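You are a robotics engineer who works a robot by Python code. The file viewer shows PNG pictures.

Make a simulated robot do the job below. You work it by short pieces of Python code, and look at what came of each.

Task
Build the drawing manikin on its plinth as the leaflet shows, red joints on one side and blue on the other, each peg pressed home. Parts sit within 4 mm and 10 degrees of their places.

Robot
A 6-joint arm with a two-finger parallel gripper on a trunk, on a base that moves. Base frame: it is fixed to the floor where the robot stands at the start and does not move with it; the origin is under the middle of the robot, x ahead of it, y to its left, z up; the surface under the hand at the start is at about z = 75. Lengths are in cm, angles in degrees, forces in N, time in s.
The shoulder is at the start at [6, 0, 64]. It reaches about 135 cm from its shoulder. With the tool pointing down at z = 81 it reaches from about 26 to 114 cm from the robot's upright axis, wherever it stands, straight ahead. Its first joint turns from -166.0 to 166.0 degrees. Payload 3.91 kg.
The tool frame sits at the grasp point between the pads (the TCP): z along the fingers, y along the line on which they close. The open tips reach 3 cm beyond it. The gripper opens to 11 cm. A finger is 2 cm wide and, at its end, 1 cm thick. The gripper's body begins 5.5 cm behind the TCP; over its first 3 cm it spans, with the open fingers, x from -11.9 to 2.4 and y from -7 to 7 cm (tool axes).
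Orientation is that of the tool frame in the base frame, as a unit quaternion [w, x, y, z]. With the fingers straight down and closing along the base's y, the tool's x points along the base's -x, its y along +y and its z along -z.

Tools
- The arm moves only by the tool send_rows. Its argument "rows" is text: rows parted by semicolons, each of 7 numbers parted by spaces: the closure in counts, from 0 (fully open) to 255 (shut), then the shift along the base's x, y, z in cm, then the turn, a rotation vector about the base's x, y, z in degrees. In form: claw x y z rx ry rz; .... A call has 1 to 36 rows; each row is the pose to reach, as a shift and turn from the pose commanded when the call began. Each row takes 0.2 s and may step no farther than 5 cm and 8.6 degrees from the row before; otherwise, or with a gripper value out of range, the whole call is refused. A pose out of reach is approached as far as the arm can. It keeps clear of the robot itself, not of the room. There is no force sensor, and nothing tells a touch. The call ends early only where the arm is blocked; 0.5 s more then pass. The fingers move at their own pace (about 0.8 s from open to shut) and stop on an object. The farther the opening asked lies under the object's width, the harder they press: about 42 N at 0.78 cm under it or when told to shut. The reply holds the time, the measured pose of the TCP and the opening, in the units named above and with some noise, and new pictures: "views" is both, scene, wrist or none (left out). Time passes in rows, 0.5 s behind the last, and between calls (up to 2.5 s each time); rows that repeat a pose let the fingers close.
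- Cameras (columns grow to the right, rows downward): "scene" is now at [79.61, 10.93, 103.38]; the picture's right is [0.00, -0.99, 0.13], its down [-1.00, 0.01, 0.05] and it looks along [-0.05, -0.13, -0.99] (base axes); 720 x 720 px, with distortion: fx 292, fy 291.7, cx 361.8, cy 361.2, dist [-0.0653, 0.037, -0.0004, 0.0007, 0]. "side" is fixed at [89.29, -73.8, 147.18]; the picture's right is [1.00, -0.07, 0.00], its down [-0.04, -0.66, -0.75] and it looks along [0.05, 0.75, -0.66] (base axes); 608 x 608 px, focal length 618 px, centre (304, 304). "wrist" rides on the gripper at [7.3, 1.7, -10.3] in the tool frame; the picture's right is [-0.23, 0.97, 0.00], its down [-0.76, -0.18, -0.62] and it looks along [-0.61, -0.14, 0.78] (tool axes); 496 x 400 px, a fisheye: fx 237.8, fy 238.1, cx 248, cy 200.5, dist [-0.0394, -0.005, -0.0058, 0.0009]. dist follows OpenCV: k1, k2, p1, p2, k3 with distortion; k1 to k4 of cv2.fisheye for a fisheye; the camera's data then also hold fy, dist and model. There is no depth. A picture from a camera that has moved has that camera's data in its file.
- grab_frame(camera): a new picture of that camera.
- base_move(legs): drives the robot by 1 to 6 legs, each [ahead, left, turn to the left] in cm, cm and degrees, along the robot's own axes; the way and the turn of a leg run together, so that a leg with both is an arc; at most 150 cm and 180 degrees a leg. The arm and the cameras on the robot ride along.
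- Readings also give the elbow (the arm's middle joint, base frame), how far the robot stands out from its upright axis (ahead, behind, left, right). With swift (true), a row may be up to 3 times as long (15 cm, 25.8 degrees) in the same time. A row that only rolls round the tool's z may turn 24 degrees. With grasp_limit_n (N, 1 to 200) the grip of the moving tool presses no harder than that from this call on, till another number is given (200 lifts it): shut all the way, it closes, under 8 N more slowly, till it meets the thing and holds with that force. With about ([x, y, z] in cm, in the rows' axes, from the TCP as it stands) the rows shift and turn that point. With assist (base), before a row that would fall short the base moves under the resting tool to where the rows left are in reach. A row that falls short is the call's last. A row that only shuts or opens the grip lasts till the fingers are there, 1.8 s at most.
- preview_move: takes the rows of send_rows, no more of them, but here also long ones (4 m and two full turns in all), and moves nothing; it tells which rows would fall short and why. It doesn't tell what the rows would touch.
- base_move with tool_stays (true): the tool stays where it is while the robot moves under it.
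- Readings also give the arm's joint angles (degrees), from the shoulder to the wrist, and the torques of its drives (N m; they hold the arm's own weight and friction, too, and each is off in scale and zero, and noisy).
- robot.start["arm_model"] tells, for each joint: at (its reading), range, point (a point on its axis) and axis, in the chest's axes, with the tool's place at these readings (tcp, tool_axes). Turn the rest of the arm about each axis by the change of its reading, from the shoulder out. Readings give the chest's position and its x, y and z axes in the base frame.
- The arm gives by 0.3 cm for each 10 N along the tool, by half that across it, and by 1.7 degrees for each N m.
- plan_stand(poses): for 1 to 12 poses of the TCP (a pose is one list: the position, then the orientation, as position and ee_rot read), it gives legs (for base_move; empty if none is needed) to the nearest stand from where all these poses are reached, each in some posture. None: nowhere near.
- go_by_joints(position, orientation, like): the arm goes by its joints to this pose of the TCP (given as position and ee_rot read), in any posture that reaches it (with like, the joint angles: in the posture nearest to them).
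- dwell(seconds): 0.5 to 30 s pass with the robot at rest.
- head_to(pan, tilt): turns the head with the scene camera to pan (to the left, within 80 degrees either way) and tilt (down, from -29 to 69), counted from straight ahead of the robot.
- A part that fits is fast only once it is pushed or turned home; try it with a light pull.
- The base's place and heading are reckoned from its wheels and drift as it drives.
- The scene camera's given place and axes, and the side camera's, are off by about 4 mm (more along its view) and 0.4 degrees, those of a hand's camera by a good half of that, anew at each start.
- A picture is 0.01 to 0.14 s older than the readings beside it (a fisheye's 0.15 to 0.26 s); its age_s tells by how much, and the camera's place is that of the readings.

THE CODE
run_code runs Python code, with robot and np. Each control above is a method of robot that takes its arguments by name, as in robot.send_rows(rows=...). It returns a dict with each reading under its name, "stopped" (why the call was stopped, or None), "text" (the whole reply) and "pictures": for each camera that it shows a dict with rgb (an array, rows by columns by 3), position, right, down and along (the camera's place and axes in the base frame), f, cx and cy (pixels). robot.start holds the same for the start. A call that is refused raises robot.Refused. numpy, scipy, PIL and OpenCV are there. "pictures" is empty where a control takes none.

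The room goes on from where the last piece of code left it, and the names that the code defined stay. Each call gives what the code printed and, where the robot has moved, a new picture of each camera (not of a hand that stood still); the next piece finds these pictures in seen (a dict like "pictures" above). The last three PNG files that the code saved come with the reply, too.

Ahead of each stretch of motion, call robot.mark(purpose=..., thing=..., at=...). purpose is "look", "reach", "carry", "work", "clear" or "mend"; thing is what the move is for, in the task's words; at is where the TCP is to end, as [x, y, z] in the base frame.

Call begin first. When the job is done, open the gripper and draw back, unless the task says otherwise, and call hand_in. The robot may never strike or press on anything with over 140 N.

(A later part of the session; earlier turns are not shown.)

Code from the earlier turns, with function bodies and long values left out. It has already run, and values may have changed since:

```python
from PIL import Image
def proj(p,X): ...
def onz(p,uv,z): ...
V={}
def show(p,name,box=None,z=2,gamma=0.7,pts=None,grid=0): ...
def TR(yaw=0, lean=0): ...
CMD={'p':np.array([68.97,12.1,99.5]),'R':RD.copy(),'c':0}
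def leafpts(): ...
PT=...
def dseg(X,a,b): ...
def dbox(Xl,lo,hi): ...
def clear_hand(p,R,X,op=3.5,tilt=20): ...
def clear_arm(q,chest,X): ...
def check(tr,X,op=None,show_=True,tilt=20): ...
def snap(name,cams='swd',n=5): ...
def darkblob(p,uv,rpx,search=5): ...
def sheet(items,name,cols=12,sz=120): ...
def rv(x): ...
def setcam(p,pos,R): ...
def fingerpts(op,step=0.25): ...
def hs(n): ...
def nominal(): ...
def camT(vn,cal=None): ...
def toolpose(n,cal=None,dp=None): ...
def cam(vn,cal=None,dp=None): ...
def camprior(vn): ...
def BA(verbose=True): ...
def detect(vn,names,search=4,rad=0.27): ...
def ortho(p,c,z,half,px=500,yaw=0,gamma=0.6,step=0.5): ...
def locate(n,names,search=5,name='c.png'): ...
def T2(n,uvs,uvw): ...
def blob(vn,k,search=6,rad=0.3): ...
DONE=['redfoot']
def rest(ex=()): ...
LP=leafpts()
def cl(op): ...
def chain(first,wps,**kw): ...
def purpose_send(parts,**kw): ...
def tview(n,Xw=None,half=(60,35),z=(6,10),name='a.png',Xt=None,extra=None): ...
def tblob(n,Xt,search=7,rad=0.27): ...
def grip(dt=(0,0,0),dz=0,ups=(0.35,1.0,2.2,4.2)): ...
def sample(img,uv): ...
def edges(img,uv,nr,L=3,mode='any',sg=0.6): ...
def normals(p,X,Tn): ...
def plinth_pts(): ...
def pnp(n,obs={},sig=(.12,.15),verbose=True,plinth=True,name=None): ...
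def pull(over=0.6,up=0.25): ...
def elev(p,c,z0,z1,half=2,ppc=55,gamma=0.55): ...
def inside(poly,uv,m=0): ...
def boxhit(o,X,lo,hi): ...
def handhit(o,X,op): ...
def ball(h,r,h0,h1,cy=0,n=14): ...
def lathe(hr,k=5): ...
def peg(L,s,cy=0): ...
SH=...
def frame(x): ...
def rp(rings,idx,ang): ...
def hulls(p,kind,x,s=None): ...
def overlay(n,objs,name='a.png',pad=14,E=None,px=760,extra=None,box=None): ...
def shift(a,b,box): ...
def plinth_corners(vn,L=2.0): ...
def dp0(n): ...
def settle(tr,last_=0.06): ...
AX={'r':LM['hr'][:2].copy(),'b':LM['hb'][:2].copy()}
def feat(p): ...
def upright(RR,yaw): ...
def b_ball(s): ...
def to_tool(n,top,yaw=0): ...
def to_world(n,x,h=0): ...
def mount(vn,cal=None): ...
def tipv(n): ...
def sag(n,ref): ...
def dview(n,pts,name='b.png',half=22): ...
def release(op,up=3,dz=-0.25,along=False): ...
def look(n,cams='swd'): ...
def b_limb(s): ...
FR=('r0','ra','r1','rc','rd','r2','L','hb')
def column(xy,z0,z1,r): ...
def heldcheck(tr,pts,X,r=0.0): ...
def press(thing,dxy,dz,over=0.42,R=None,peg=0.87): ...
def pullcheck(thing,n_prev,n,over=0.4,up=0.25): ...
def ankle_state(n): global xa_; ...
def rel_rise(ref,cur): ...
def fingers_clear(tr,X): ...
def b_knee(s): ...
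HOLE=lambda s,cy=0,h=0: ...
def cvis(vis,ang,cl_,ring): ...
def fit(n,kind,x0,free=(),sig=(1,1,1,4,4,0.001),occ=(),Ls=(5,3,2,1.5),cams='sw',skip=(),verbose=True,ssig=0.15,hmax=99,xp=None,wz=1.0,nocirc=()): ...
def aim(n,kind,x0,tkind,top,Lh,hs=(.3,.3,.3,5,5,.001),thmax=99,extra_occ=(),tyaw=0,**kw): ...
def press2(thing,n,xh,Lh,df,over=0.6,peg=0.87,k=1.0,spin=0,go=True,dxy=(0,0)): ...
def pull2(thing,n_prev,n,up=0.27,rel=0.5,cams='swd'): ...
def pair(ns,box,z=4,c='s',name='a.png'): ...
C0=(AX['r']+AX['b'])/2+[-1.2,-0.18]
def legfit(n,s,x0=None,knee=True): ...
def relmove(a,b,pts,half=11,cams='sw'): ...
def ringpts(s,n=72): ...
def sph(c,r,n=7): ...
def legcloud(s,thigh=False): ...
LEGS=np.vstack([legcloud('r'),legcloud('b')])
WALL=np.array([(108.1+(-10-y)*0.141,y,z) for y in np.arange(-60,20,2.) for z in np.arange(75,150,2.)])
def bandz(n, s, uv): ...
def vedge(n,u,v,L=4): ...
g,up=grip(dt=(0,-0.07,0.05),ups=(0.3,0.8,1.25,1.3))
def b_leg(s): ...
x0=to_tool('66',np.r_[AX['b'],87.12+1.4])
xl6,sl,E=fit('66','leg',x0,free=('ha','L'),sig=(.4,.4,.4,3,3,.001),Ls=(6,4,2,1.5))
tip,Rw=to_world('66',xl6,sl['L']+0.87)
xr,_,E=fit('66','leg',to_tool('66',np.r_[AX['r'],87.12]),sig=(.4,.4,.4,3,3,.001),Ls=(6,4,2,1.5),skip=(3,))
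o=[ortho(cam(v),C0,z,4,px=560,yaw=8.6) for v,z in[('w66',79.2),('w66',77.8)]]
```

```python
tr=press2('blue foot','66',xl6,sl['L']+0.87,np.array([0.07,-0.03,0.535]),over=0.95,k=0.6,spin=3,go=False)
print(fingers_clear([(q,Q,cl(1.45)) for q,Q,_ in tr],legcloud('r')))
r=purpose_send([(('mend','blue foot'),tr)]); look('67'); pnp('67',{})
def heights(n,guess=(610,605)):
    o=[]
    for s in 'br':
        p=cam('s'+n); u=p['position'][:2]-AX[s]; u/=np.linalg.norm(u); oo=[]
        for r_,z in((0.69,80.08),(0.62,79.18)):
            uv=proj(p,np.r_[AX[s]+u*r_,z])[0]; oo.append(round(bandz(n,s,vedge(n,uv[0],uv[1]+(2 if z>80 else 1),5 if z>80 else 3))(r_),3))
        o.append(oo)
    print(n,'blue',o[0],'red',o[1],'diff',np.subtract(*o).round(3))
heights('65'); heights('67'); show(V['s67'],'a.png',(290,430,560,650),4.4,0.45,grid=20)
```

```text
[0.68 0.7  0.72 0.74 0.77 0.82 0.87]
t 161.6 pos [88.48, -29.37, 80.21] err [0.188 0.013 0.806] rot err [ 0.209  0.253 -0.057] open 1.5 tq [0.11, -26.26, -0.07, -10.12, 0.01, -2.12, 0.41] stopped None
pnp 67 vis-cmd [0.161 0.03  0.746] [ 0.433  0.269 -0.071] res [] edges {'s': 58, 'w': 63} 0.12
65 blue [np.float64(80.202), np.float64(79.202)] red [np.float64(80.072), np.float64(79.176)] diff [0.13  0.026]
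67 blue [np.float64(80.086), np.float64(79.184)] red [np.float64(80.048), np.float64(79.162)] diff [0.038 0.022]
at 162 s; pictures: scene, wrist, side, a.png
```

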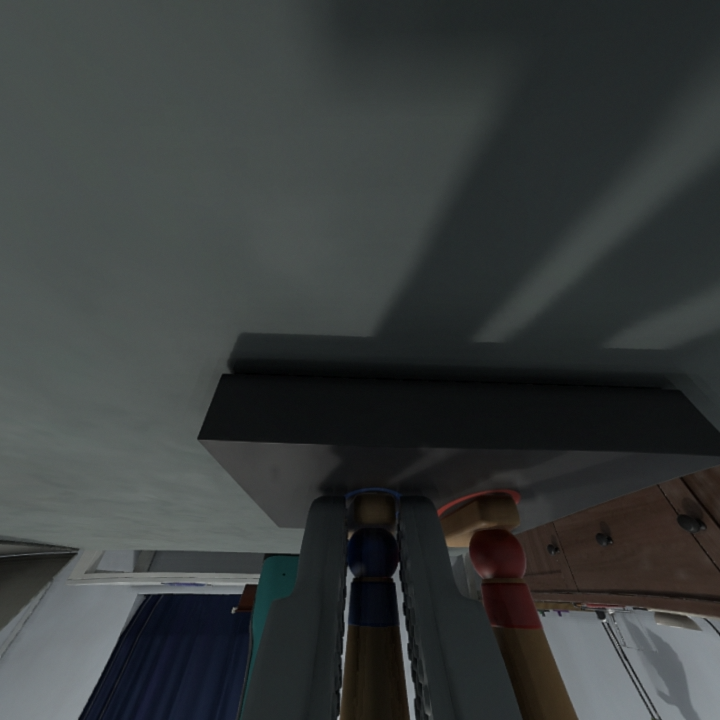

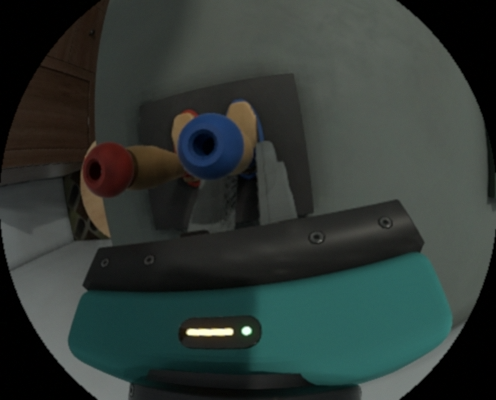

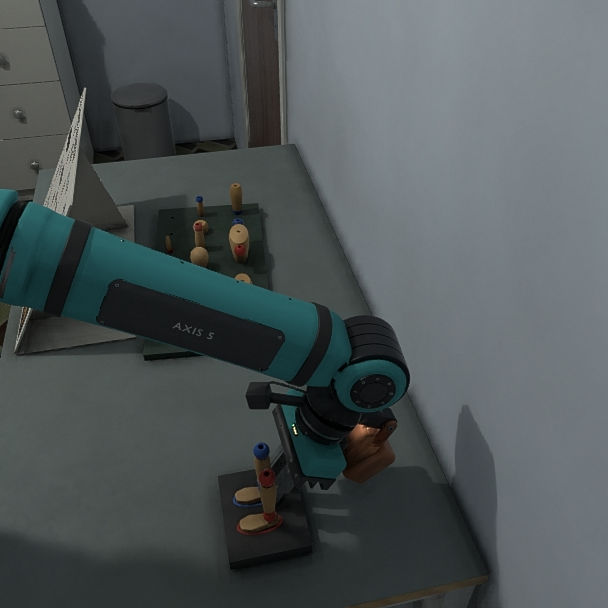

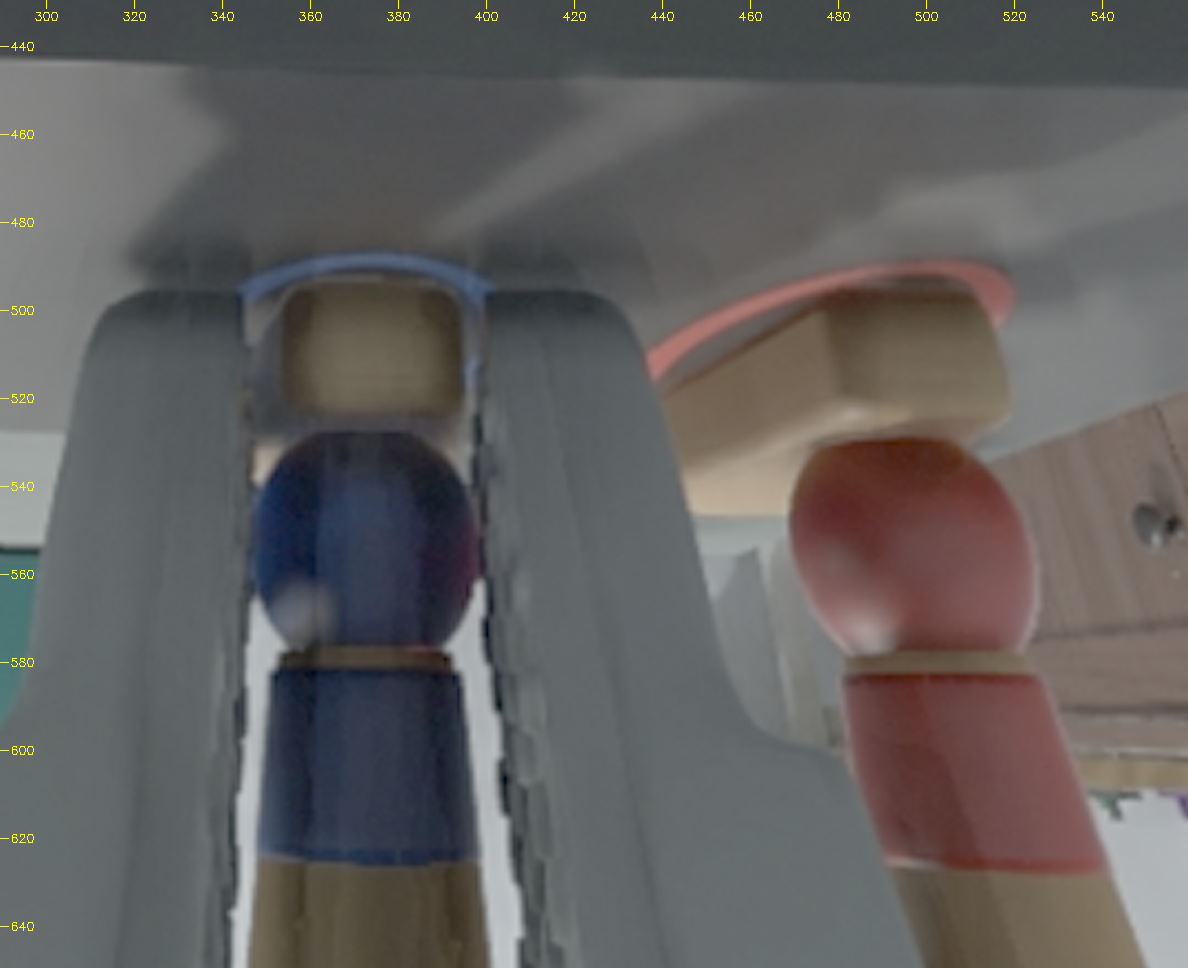

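```python
R=CMD['R']; p=CMD['p']+[0.1,0,0.8]; c=cl(2.3)
r=purpose_send([(('mend','blue foot'),[(CMD['p']+[0.07,0,0.55],R,255),(p,R,255),(p,R,255),(p,R,c),(p,R,c)])]); look('68'); pnp('68',{}); heights('68')
print(shift(V['d16'],V['d68'],(233,484,255,501)),shift(V['d67'],V['d68'],(233,484,255,501)),shift(V['d67'],V['d68'],(248,438,275,465)))
pair(['67','68'],(320,470,550,650),3.4)
```

```text
t 162.9 pos [88.43, -29.46, 80.23] err [ 0.038 -0.077  0.026] rot err [ 0.463 -0.055 -0.108] open 2.26 tq [-1.32, -39.52, 0.06, -19.19, -0.19, 0.61, 0.36] stopped None
pnp 68 vis-cmd [ 0.023 -0.02   0.004] [ 0.852 -0.02  -0.107] res [] edges {'s': 56, 'w': 64} 0.1
68 blue [np.float64(80.068), np.float64(79.176)] red [np.float64(80.024), np.float64(79.132)] diff [0.044 0.044]
(array([-0.4 ,  0.24], dtype=float32), 0.971) (array([-0.03, -0.02], dtype=float32), 0.998) (array([0.1 , 0.06], dtype=float32), 0.962)
at 163 s; pictures: scene, wrist, side, a.png
```

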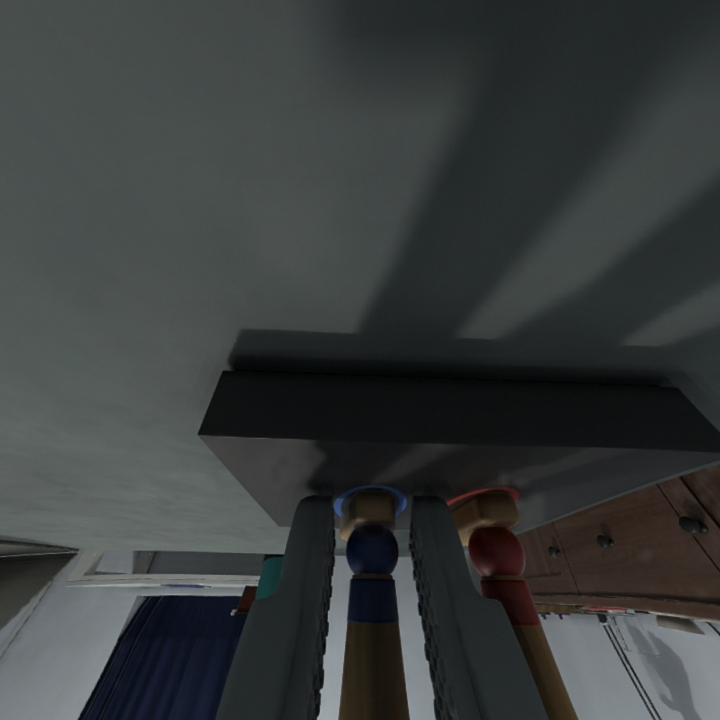

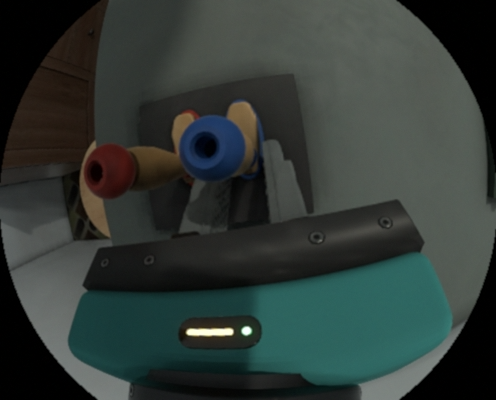

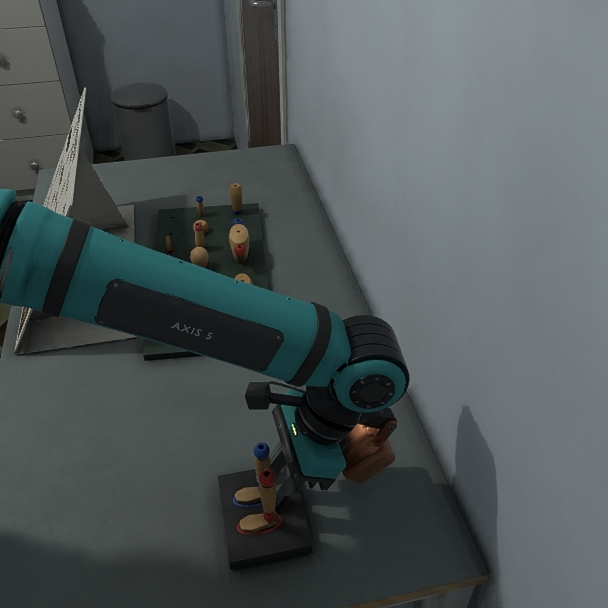

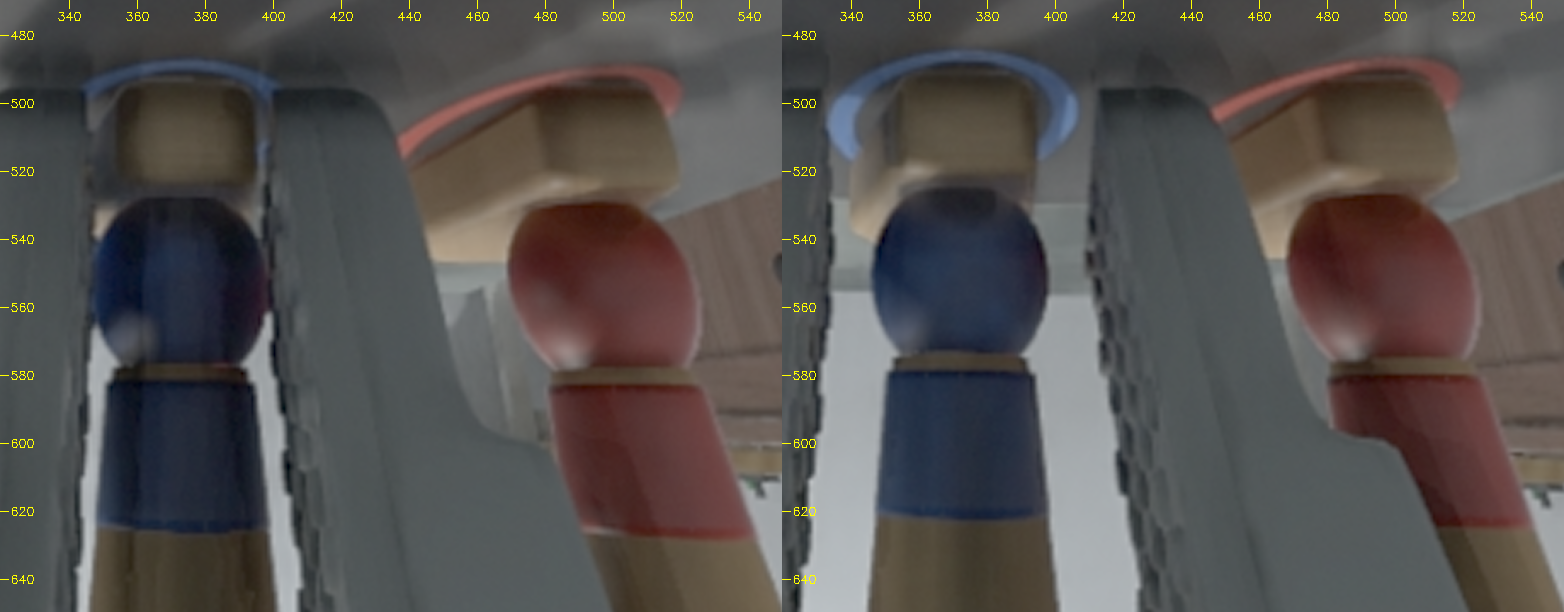

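```python
R=CMD['R']; p=CMD['p'].copy(); c=cl(2.3); u=-R[:,2]
first=[(p+u*0.6,R,c),(p+u*2.0+[0.3,0.05,-0.2],R,c)]
Rt=TR(-15,-12); top=np.array(PT['redthigh'][:3],float); pg=top-[0,0,1.8]-Rt@np.array([0,0,1.6])
tr=settle(chain(first,[((90.9,-29.05,84.6),TR(11,-25),c,2.5),((91.0,-28.6,89.5),TR(8,-18),c,3),((89.8,-22,92),TR(2,-14),cl(3),4),(pg+[0.6,-2.5,6.5],Rt,cl(3.9),4),(pg+[0,0,3.2],Rt,cl(3.9),2.5),(pg,Rt,cl(3.9),2)]))
for X in(LEGS,WALL,LP,rest(['redthigh'])): check(tr,X)
print(fingers_clear(tr,LEGS)); print(fingers_clear(tr,column(top[:2],77,83,1.23)))
```

```text
rows 18 {'fore': 11.4, 'wrist': 11.9, 'body': 1.7, 'neck': 4.7, 'wcam': 4.8, 'scam': 8.3, 'brk': 7.5, 'fing': 0.3} q end [-23.  13.   0. 101.   8.  76.  36.] j6 max 94.0 j7 -10.0 36.0
rows 18 {'fore': 11.9, 'wrist': 6.0, 'body': 12.6, 'neck': 7.0, 'wcam': 15.4, 'scam': 3.6, 'brk': 4.7, 'fing': 16.4} q end [-23.  13.   0. 101.   8.  76.  36.] j6 max 94.0 j7 -10.0 36.0
rows 18 {'fore': 12.3, 'wrist': 21.4, 'body': 22.1, 'neck': 21.5, 'wcam': 15.4, 'scam': 30.1, 'brk': 24.7, 'fing': 20.8} q end [-23.  13.   0. 101.   8.  76.  36.] j6 max 94.0 j7 -10.0 36.0
rows 18 {'fore': 21.2, 'wrist': 18.8, 'body': 7.8, 'neck': 11.8, 'wcam': 11.8, 'scam': 9.3, 'brk': 13.9, 'fing': 1.5} q end [-23.  13.   0. 101.   8.  76.  36.] j6 max 94.0 j7 -10.0 36.0
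[ 0.35  0.62  0.93  1.35  1.6   1.91  3.9   7.03 10.81 14.63 18.3  21.53 23.9  25.66 26.18 26.05 26.   26.  ]
[26.95 26.96 27.08 27.15 27.3  26.48 22.43 18.53 14.4  10.28  6.69  4.37  3.23  1.56  0.76  0.76  0.76  0.76]
at 163 s; pictures: none, as the robot has not moved
```

```python
r=purpose_send([(('clear','blue foot'),tr[:5]),(('reach','red thigh'),tr[5:])]); look('69')
def footcheck(n,ref='68'): print('blue toe',shift(V['d'+ref],V['d'+n],(233,484,255,501)),'red toe',shift(V['d'+ref],V['d'+n],(237,512,262,531)))
footcheck('69'); footcheck('69','57'); print('knee',shift(V['d68'],V['d69'],(250,440,272,462)))
x0=to_tool('69',top); xt,T_,E=fit('69','thigh',x0,free=FR,sig=(.5,.5,.3,1,1,.001),skip=(1,),Ls=(7,4,2,1.5),hmax=6.3); print(x0); overlay('69',[('thigh',xt,T_)])
print(to_world('69',xt)[0],frame(xt)[0]+frame(xt)[1][:,2]*1.8)
```

```text
t 164.6 pos [91.0, -28.8, 88.23] err [ 0.008 -0.002 -0.106] rot err [0.231 0.029 0.202] open 2.26 tq [-0.53, -36.95, -0.06, -19.73, -0.16, 0.31, 0.34] stopped None
t 168.2 pos [84.48, 1.18, 83.07] err [-0.064 -0.089  0.289] rot err [ 0.04  -0.078  0.086] open 3.86 tq [-0.63, -35.66, -0.19, -19.91, 0.11, 0.17, 0.3] stopped None
blue toe (array([ 0.39, -0.13], dtype=float32), 0.958) red toe (array([ 0.08, -0.01], dtype=float32), 0.99)
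blue toe (array([-0.03,  0.31], dtype=float32), 0.975) red toe (array([0.04, 0.09], dtype=float32), 0.991)
knee (array([0.18, 0.21], dtype=float32), 0.662)
thigh 69 [  0.301  -0.018   0.034   0.013 -11.868 -14.836] sd [0.01 0.   0.   0.05 0.11] {'r0': 0.903, 'ra': 1.263, 'r1': 1.267, 'rc': 1.229, 'rd': 1.139, 'r2': 0.918, 'L': 5.811, 'hb': 5.527} sp0:150/0.21 sc0:36/0.08 sc1:14/0.05 sc2:12/0.08 wp0:84/0.58 wc2:12/0.31
[  0.281   0.078   0.031   0.011 -11.874 -14.836]
[84.178  1.267 83.018] [-0.069 -0.019  1.795]
at 168 s; pictures: scene, wrist, side, a.png
```

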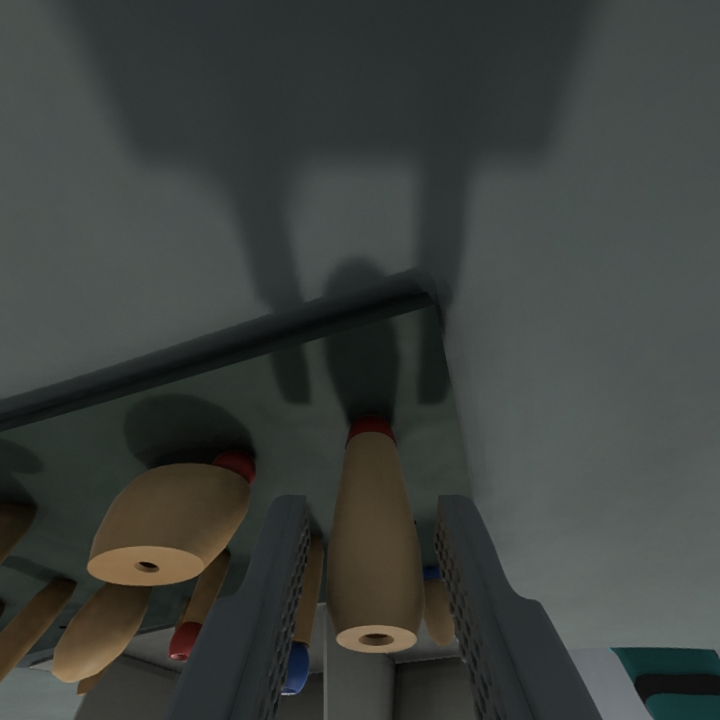

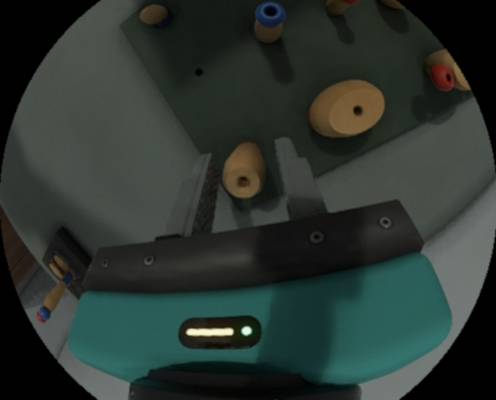

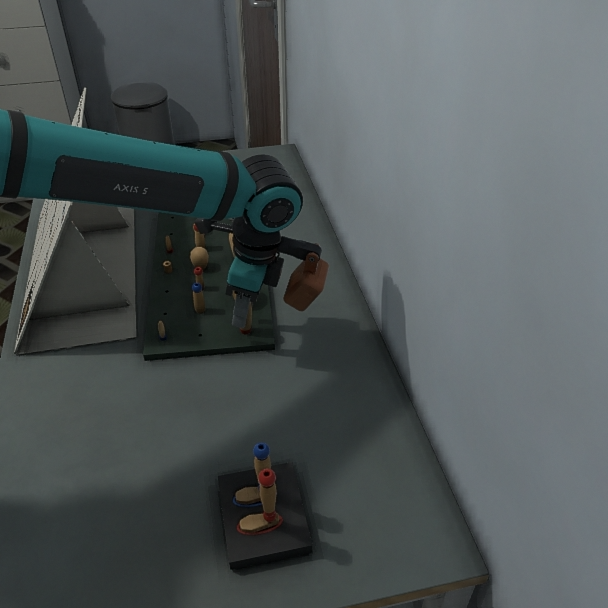

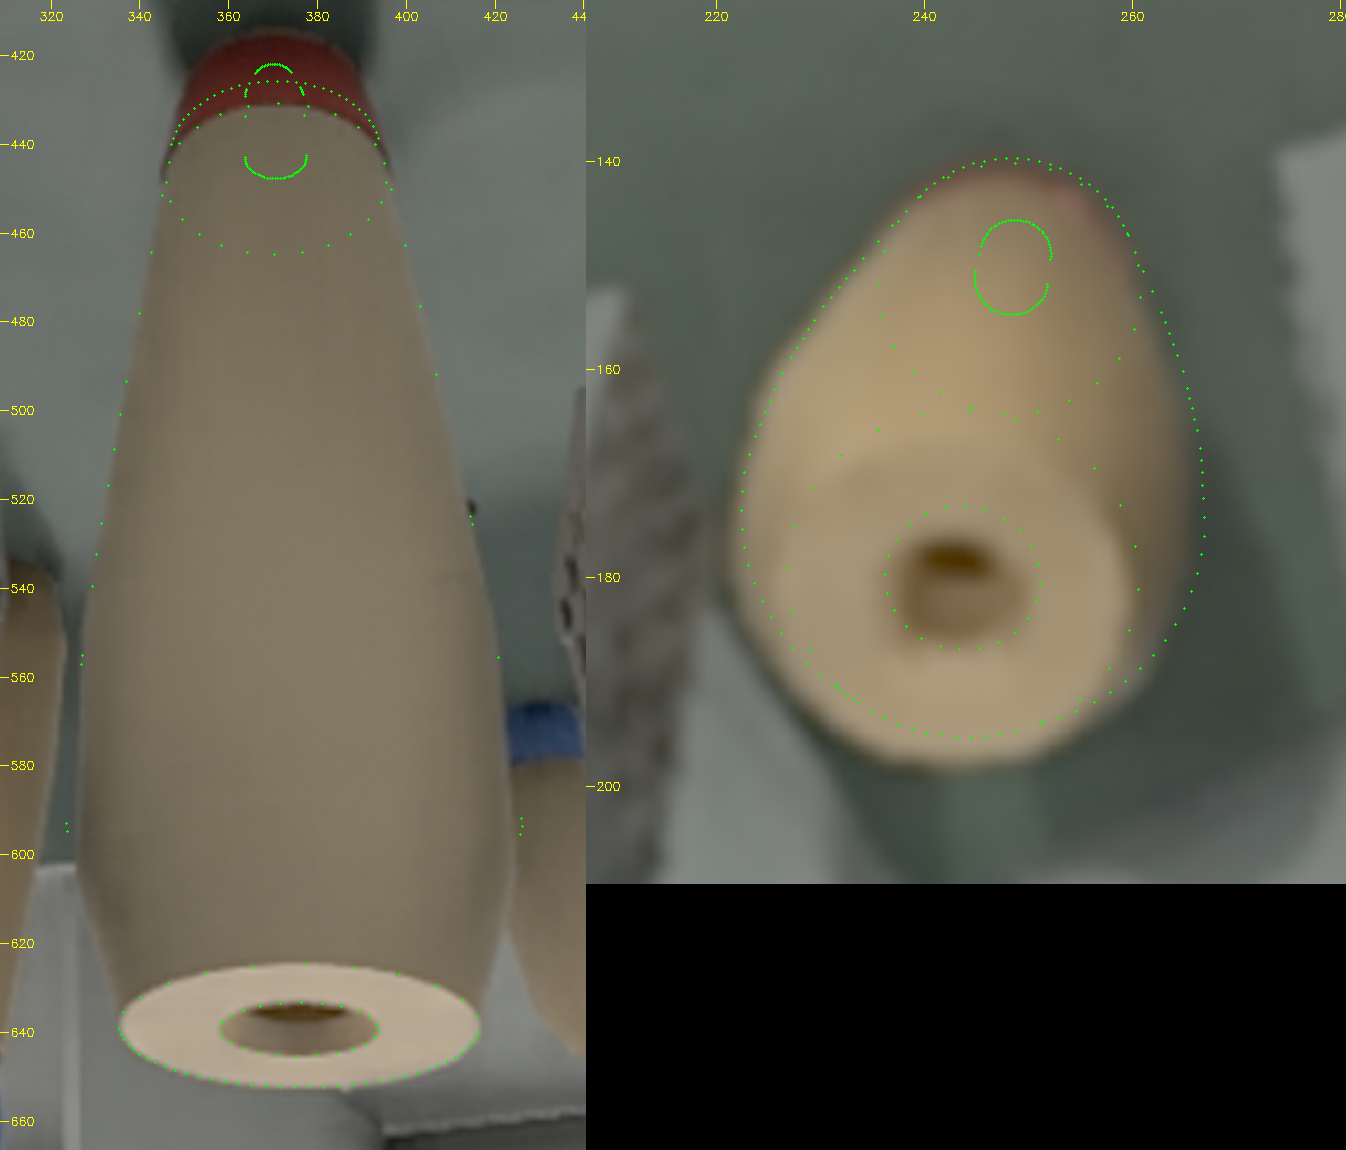

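```python
SH['thigh']=(b_limb,dict(r0=0.903,ra=1.24,r1=1.26,rc=1.2,rd=1.1,r2=0.82,L=6.58,hb=5.53,pl=0.9))
xt,T_,E=fit('69','thigh',xt,free=FR,sig=(.5,.5,.3,1,1,.001),skip=(1,),Ls=(4,3,2,1.5),ssig=0.08); overlay('69',[('thigh',xt,T_)])
print(to_world('69',xt)[0],frame(xt)[0]+frame(xt)[1][:,2]*1.8)
def legz(n,ref='69'):
    print('side shifts vs',ref,*[(k,shift(V['d'+ref],V['d'+n],b)[0]) for k,b in dict(btoe=(233,484,255,501),rtoe=(237,512,262,531)).items()])
```

```text
thigh 69 [  0.308  -0.02    0.037  -0.023 -11.998 -14.836] sd [0.01 0.   0.01 0.05 0.12] {'r0': 0.91, 'ra': 1.228, 'r1': 1.276, 'rc': 1.2, 'rd': 1.106, 'r2': 0.829, 'L': 6.489, 'hb': 5.539} sp0:184/0.12 sc0:36/0.12 sc1:14/0.08 sc2:13/0.08 wp0:68/0.85 wc2:11/0.34
[84.17   1.267 83.016] [-0.066 -0.02   1.798]
at 168 s; pictures: a.png
```

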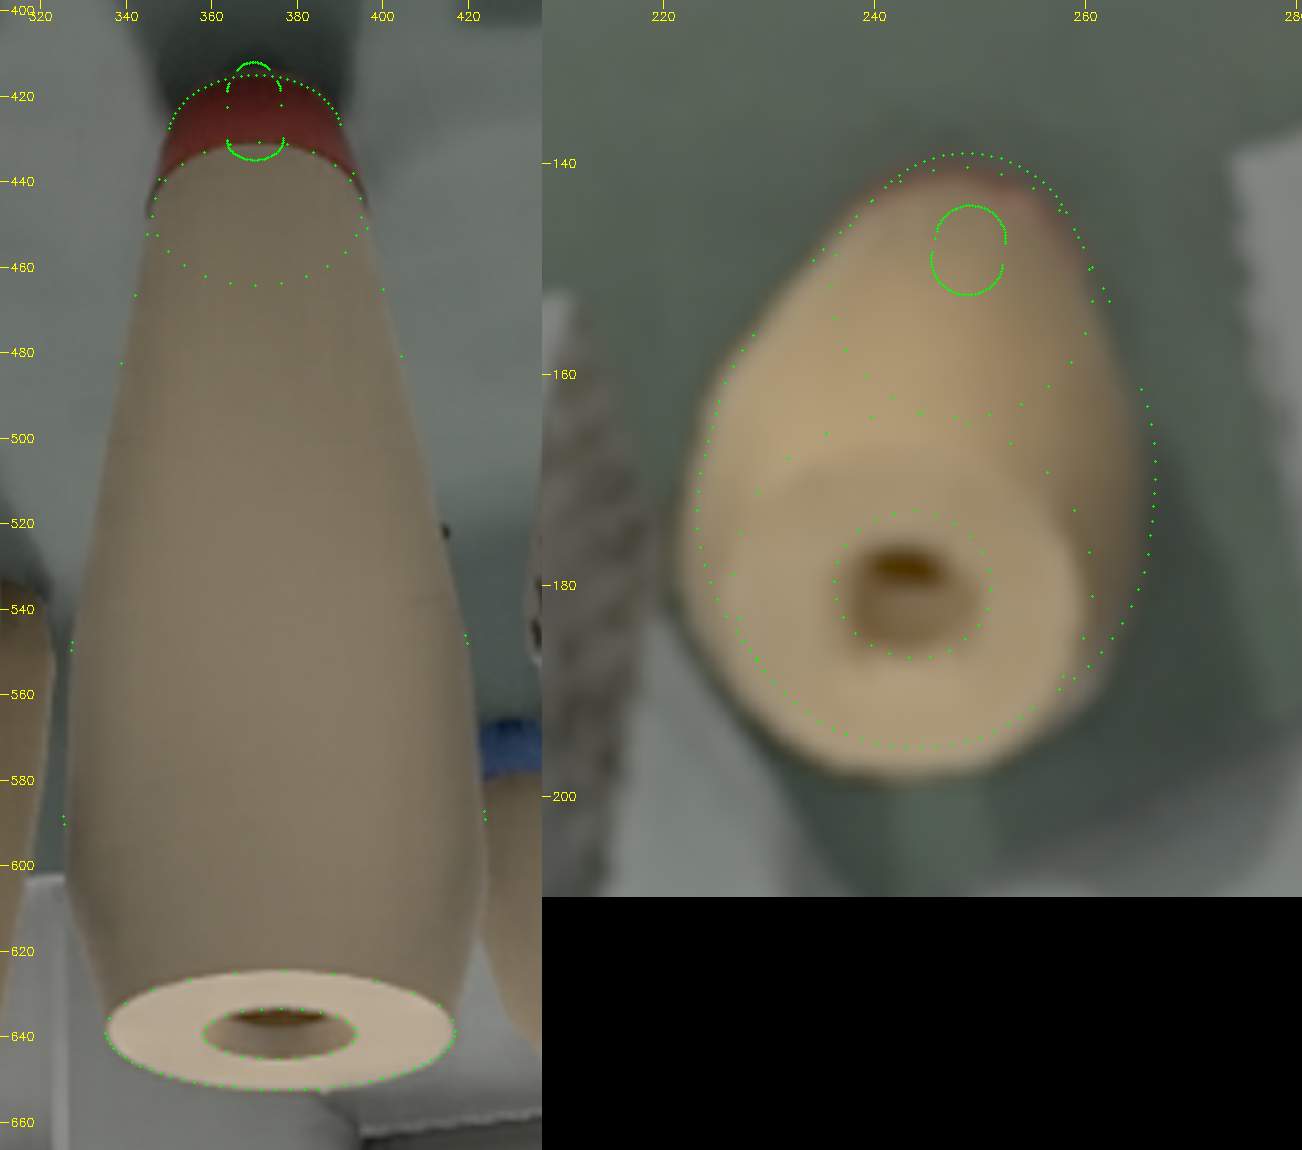

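```python
SH['thigh']=(b_limb,{**T_,'pl':0.87}); LT=T_['L']+0.87; ZK=87.12
g,up=grip(dt=(0,-0.02,0),dz=0.05,ups=(0.4,1.1,2.6))
t_,R_=frame(xt); tipl=t_+R_[:,2]*LT+[0,0,-0.1]; tgt=np.r_[AX['r']+[-0.03,0],ZK+0.8]-Rt@tipl
tr=settle(chain(g+up,[(up[-1][0]+[0.2,-2.5,4.5],Rt,255),((86.5,-16,96.5),Rt,255),(tgt+[-0.4,3.5,1.9],Rt,255,3),(tgt+[0,0.2,0.6],Rt,255,2),(tgt,Rt,255,1.2)]))
for X in(LEGS,WALL,LP,rest(['redthigh'])): check(tr,X,op=2.5)
print(heldcheck(tr[8:],np.array([tipl]),LEGS,0.27),tgt)
r=purpose_send([(('reach','red thigh'),tr[:5]),(('carry','red thigh'),tr[5:])],grasp_limit_n=20); look('70'); DONE.append('redthigh')
xh,xa,df=aim('70','thigh',xt,'knee',np.r_[AX['r'],ZK],LT,hs=(.3,.3,.3,3,3,.001))
```

```text
rows 23 {'fore': 25.3, 'wrist': 24.0, 'body': 13.3, 'neck': 16.3, 'wcam': 17.8, 'scam': 12.6, 'brk': 18.8, 'fing': 4.9} q end [ 6.  8.  0. 94.  2. 90.  9.] j6 max 91.0 j7 9.0 36.0
rows 23 {'fore': 19.1, 'wrist': 13.0, 'body': 14.8, 'neck': 14.2, 'wcam': 19.6, 'scam': 7.0, 'brk': 9.5, 'fing': 18.8} q end [ 6.  8.  0. 94.  2. 90.  9.] j6 max 91.0 j7 9.0 36.0
rows 23 {'fore': 12.3, 'wrist': 21.4, 'body': 22.1, 'neck': 21.4, 'wcam': 15.3, 'scam': 30.1, 'brk': 24.7, 'fing': 20.8} q end [ 6.  8.  0. 94.  2. 90.  9.] j6 max 91.0 j7 9.0 36.0
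rows 23 {'fore': 21.2, 'wrist': 18.9, 'body': 7.8, 'neck': 11.8, 'wcam': 11.8, 'scam': 9.4, 'brk': 14.0, 'fing': 2.2} q end [ 6.  8.  0. 94.  2. 90.  9.] j6 max 91.0 j7 9.0 36.0
0.6 [ 87.633 -33.457  95.153]
t 169.9 pos [84.45, 1.16, 83.08] err [-0.088 -0.09   0.249] rot err [ 0.29  -0.111  0.289] open 2.36 tq [-1.49, -33.69, -0.04, -19.15, 0.03, 0.24, 0.42] stopped None
t 174.4 pos [87.61, -33.47, 95.2] err [-0.023 -0.013  0.047] rot err [ 0.418 -0.013  0.278] open 2.36 tq [-1.2, -31.0, -0.09, -20.63, -0.03, 0.1, 0.42] stopped None
thigh 70 [  0.304  -0.005   0.042  -0.142 -12.011 -14.836] sd [0.01 0.   0.   0.05 0.07] {} sp0:147/0.18 sc0:36/0.11 sc1:14/0.14 sc2:13/0.19 wp0:83/0.54 wc2:10/0.33
knee 70 [ -1.288  -0.028   7.815   0.275 -12.087 -14.748] sd [0.01 0.01 0.02 0.29 0.31] {} sp0:84/0.25 sc0:13/0.34 sc2:17/0.19 wp0:45/0.31
tip [ 87.382 -33.395  87.821] hole [ 87.314 -33.417  87.245] diff [0.069 0.022 0.576] axis [ 0.002  0.007 -1.   ]
at 174 s; pictures: scene, wrist, side, a.png
```

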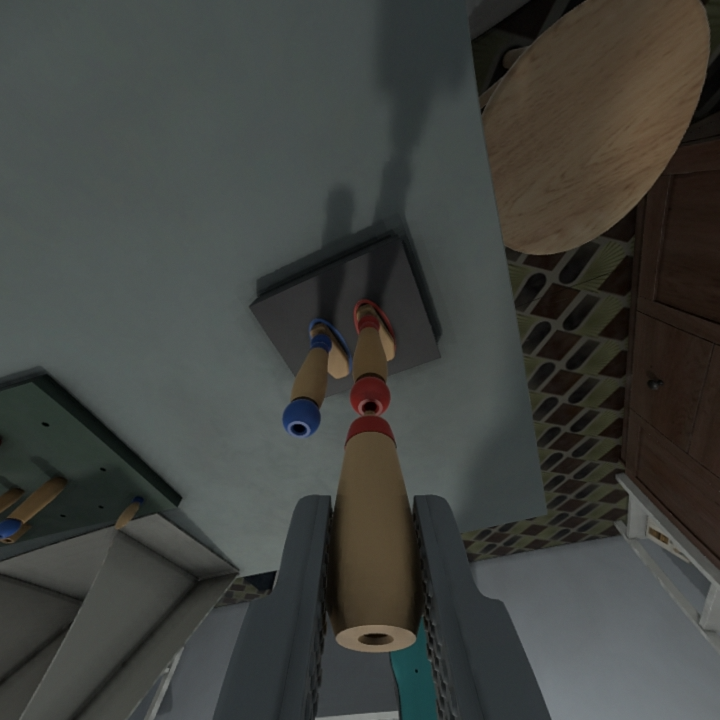

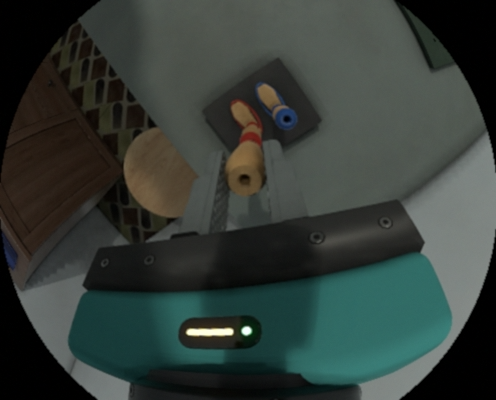

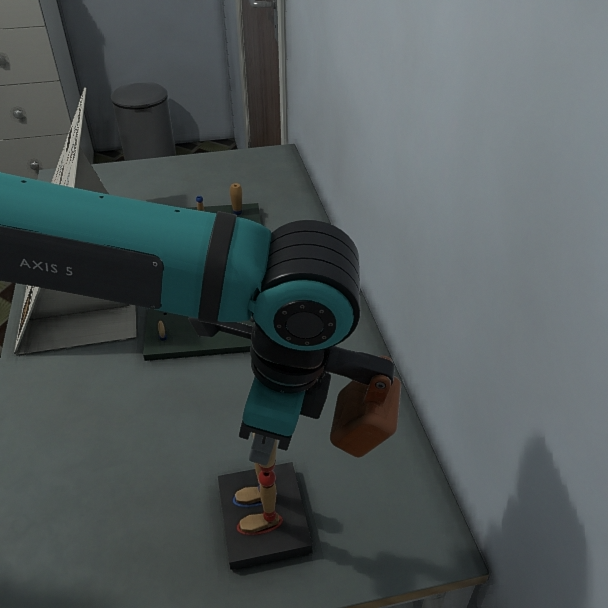

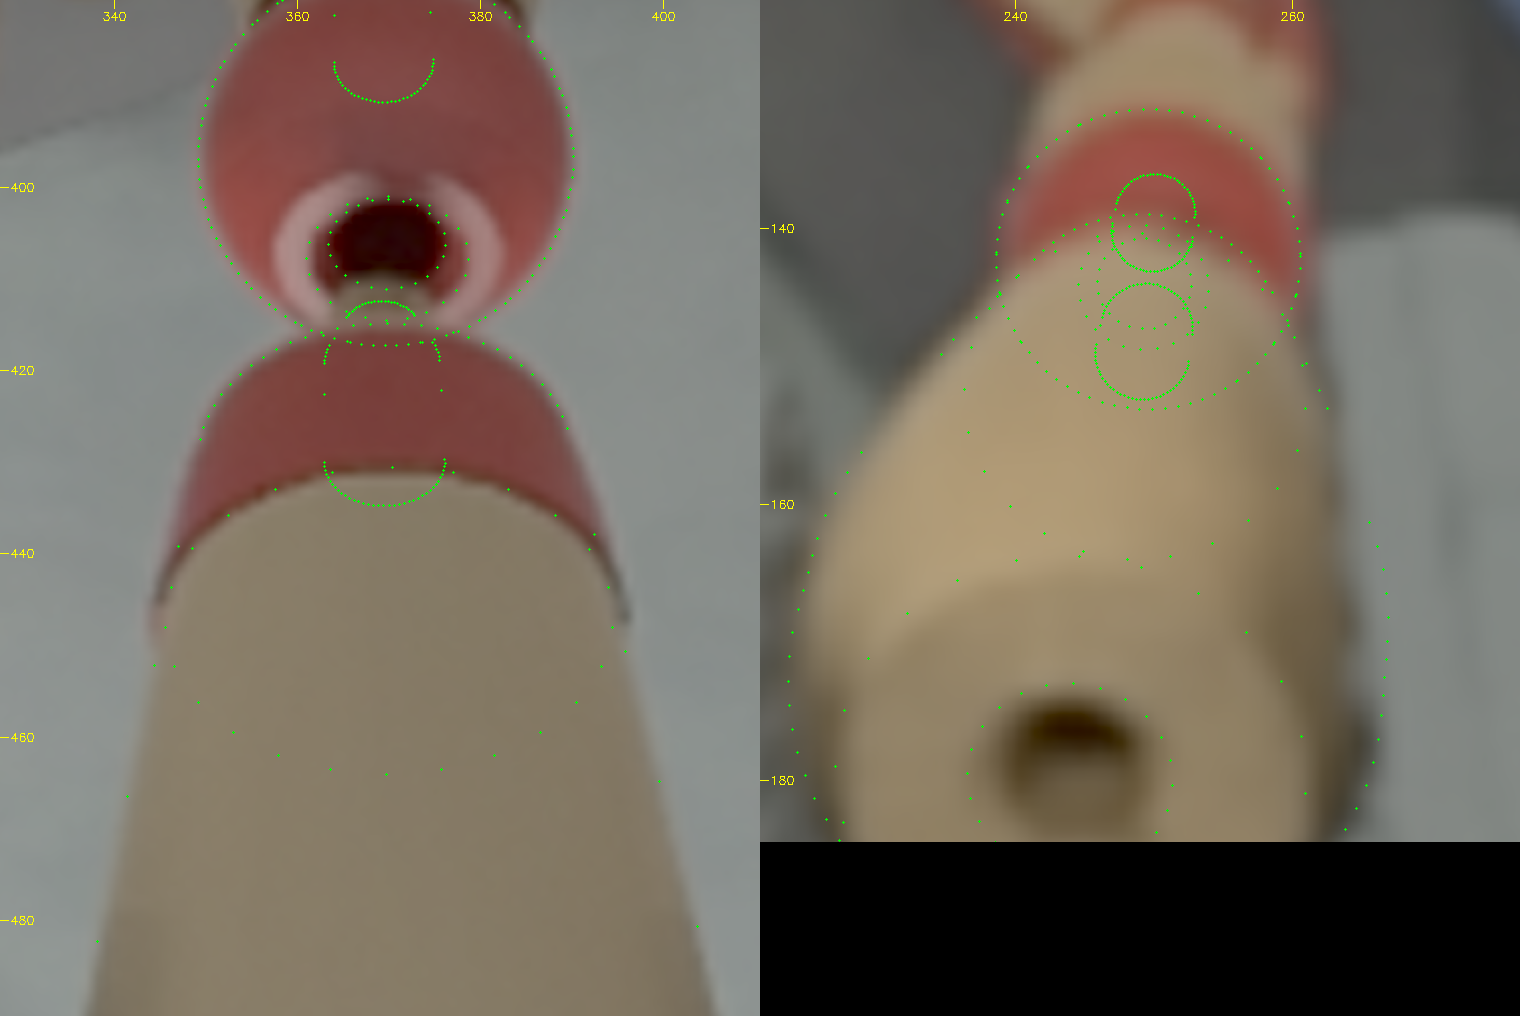

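```python
SH['thigh'][1]['pl']=1.05; LT=T_['L']+1.05
pnp('70',{})
xh,sh_,E=fit('70','thigh',xh,free=('pl',),sig=(.3,.3,.3,3,3,.001),Ls=(2,1.5)); print('tip',to_world('70',xh,LT)[0])
for s in 'rb':
    x,_,E=fit('70','leg',to_tool('70',np.r_[AX[s],ZK]),sig=(.4,.4,.4,2,2,.001),occ=[('thigh',xh)],Ls=(5,3,2,1.5),skip=(3,)); print(s,to_world('70',x)[0],to_world('70',x,10.17)[0])
    x,_,E=fit('70','knee',x,sig=(.4,.4,.4,.3,.3,.001),occ=[('thigh',xh)],Ls=(3,2,1.5),skip=(1,)); print(s,to_world('70',x)[0])
```

```text
pnp 70 vis-cmd [ 0.086 -0.037 -0.051] [ 0.287 -0.08   0.158] res [] edges {'s': 59, 'w': 62} 0.14
thigh 70 [  0.304  -0.005   0.042  -0.148 -12.019 -14.836] sd [0.01 0.   0.   0.05 0.07] {'pl': 1.047} sp0:147/0.16 sp1:26/0.33 sc0:36/0.10 sc1:14/0.13 sc2:13/0.20 wp0:83/0.54 wc2:10/0.34
tip [ 87.44  -33.364  87.586]
leg 70 [ -1.201  -0.032   7.959   0.433 -12.92  -14.811] sd [0.03 0.01 0.04 0.08 0.2 ] {} sp0:47/0.11 sp1:43/0.19 sp2:36/0.10 sc1:13/0.16 wp0:9/0.80 wp1:11/0.17 wp2:30/0.76
r [ 87.258 -33.361  87.068] [ 87.41  -33.426  76.899]
knee 70 [ -1.277  -0.025   7.819   0.436 -12.921 -14.811] sd [0.01 0.01 0.02 0.29 0.29] {} sp0:84/0.25 sc0:7/0.44 sc2:16/0.10 wp0:45/0.31
r [ 87.36  -33.382  87.188]
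leg 70 [  0.192   3.438   8.305   0.294 -12.207 -14.811] sd [0.01 0.01 0.02 0.09 0.14] {} sp0:64/0.19 sp1:39/0.14 sp2:44/0.20 sc1:14/0.11 wp0:42/0.35 wp1:6/0.44 wp2:22/0.56 wc0:36/1.04
b [ 86.76  -29.639  87.036] [ 86.796 -29.648  76.867]
knee 70 [  0.16    3.432   8.276   0.279 -12.186 -14.811] sd [0.01 0.01 0.02 0.3  0.3 ] {} sp0:104/0.25 sc0:16/0.14 wp0:82/0.43
b [ 86.794 -29.655  87.059]
at 174 s; pictures: none, as the robot has not moved
```

```python
r=press2('red thigh','70',xh,LT,np.array([0.08,0.025,0.48]),over=0.62,k=0.5); look('71'); pnp('71',{})
x71,_,E=fit('71','thigh',xh,sig=(.3,.3,.3,3,3,.001),skip=(1,)); print(to_world('71',x71)[0],to_world('71',x71,6.65)[0]); legz('71')
pair(['70','71'],(280,370,440,530),4.5)
```

```text
t 176.0 pos [87.48, -33.45, 93.72] err [-0.082  0.004  0.49 ] rot err [ 0.363 -0.275  0.186] open 2.34 tq [-0.98, -23.74, -0.03, -15.13, 0.09, -0.28, 0.29] stopped None
pnp 71 vis-cmd [0.023 0.005 0.415] [ 0.301 -0.243  0.158] res [] edges {'s': 62, 'w': 61} 0.18
thigh 71 [  0.303  -0.      0.043   0.014 -12.215 -14.836] sd [0.01 0.   0.   0.06 0.07] {} sp0:133/0.26 sc0:36/0.09 sc1:14/0.16 sc2:13/0.28 wp0:81/0.51 wc2:10/0.11
[ 87.289 -33.371  93.665] [ 87.334 -33.368  87.015]
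side shifts vs 69 ('btoe', array([-0.28,  0.03], dtype=float32)) ('rtoe', array([-0.01, -0.09], dtype=float32))
at 176 s; pictures: scene, wrist, side, a.png
```

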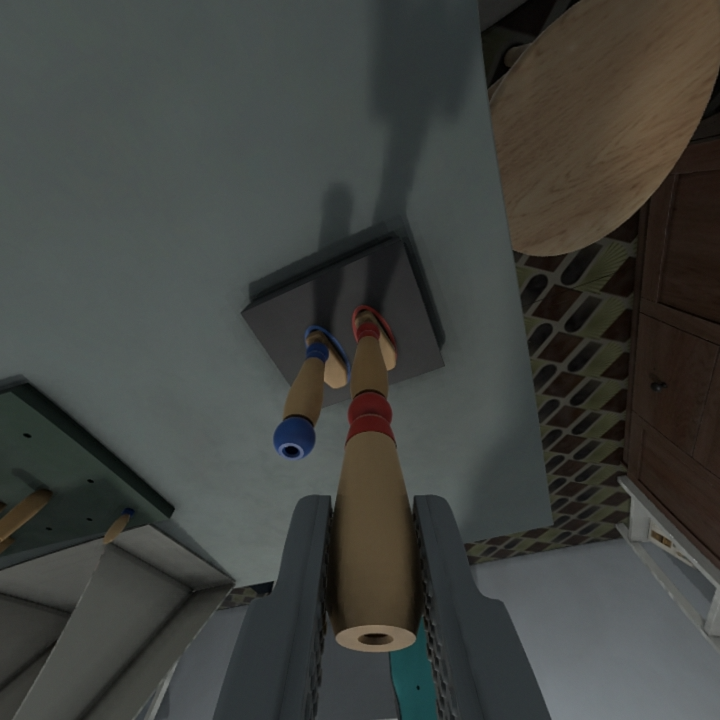

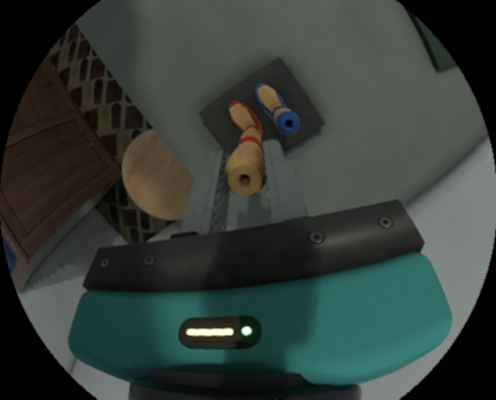

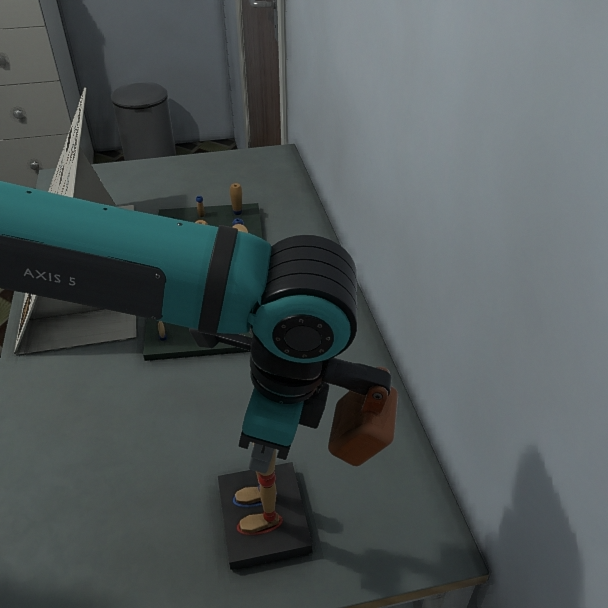

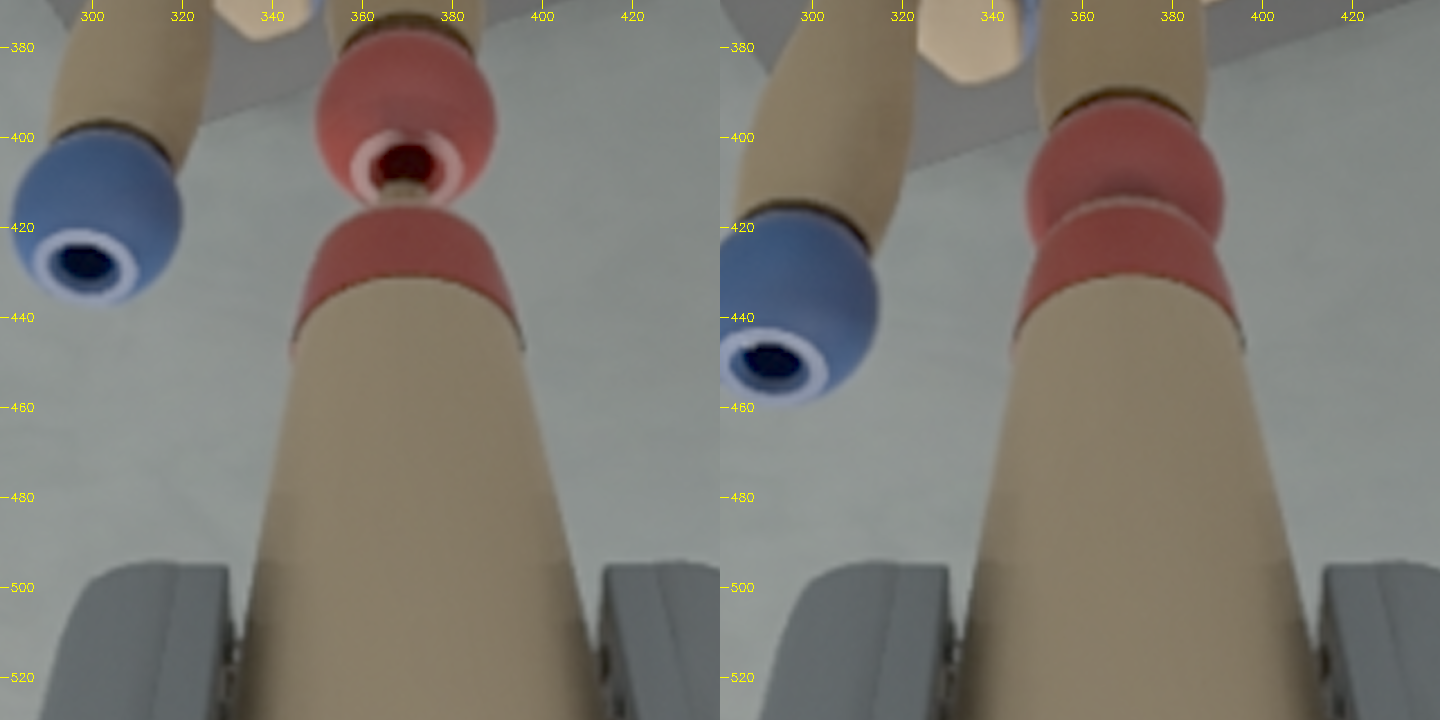

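```python
r=pull2('red thigh','71','72',up=0.19); print([shift(V['s71'],V['s72'],b)[0] for b in[(268,412,320,464),(350,385,392,440)]]); legz('72','71')
```

```text
t 176.6 pos [87.45, -33.45, 93.73] err [-0.071  0.002 -0.18 ] rot err [ 0.378 -0.162  0.187] open 2.35 tq [-0.87, -34.21, -0.26, -21.94, 0.2, 0.63, 0.28] stopped None
rise by readings 0.01 by cameras 0.08 torque change [  0.1 -10.5  -0.2  -6.8   0.1   0.9  -0. ]
[array([-0.23, -0.67], dtype=float32), array([ 0.08, -0.39], dtype=float32)]
side shifts vs 71 ('btoe', array([ 0.01, -0.02], dtype=float32)) ('rtoe', array([ 0.03, -0.02], dtype=float32))
at 177 s; pictures: scene, wrist, side
```

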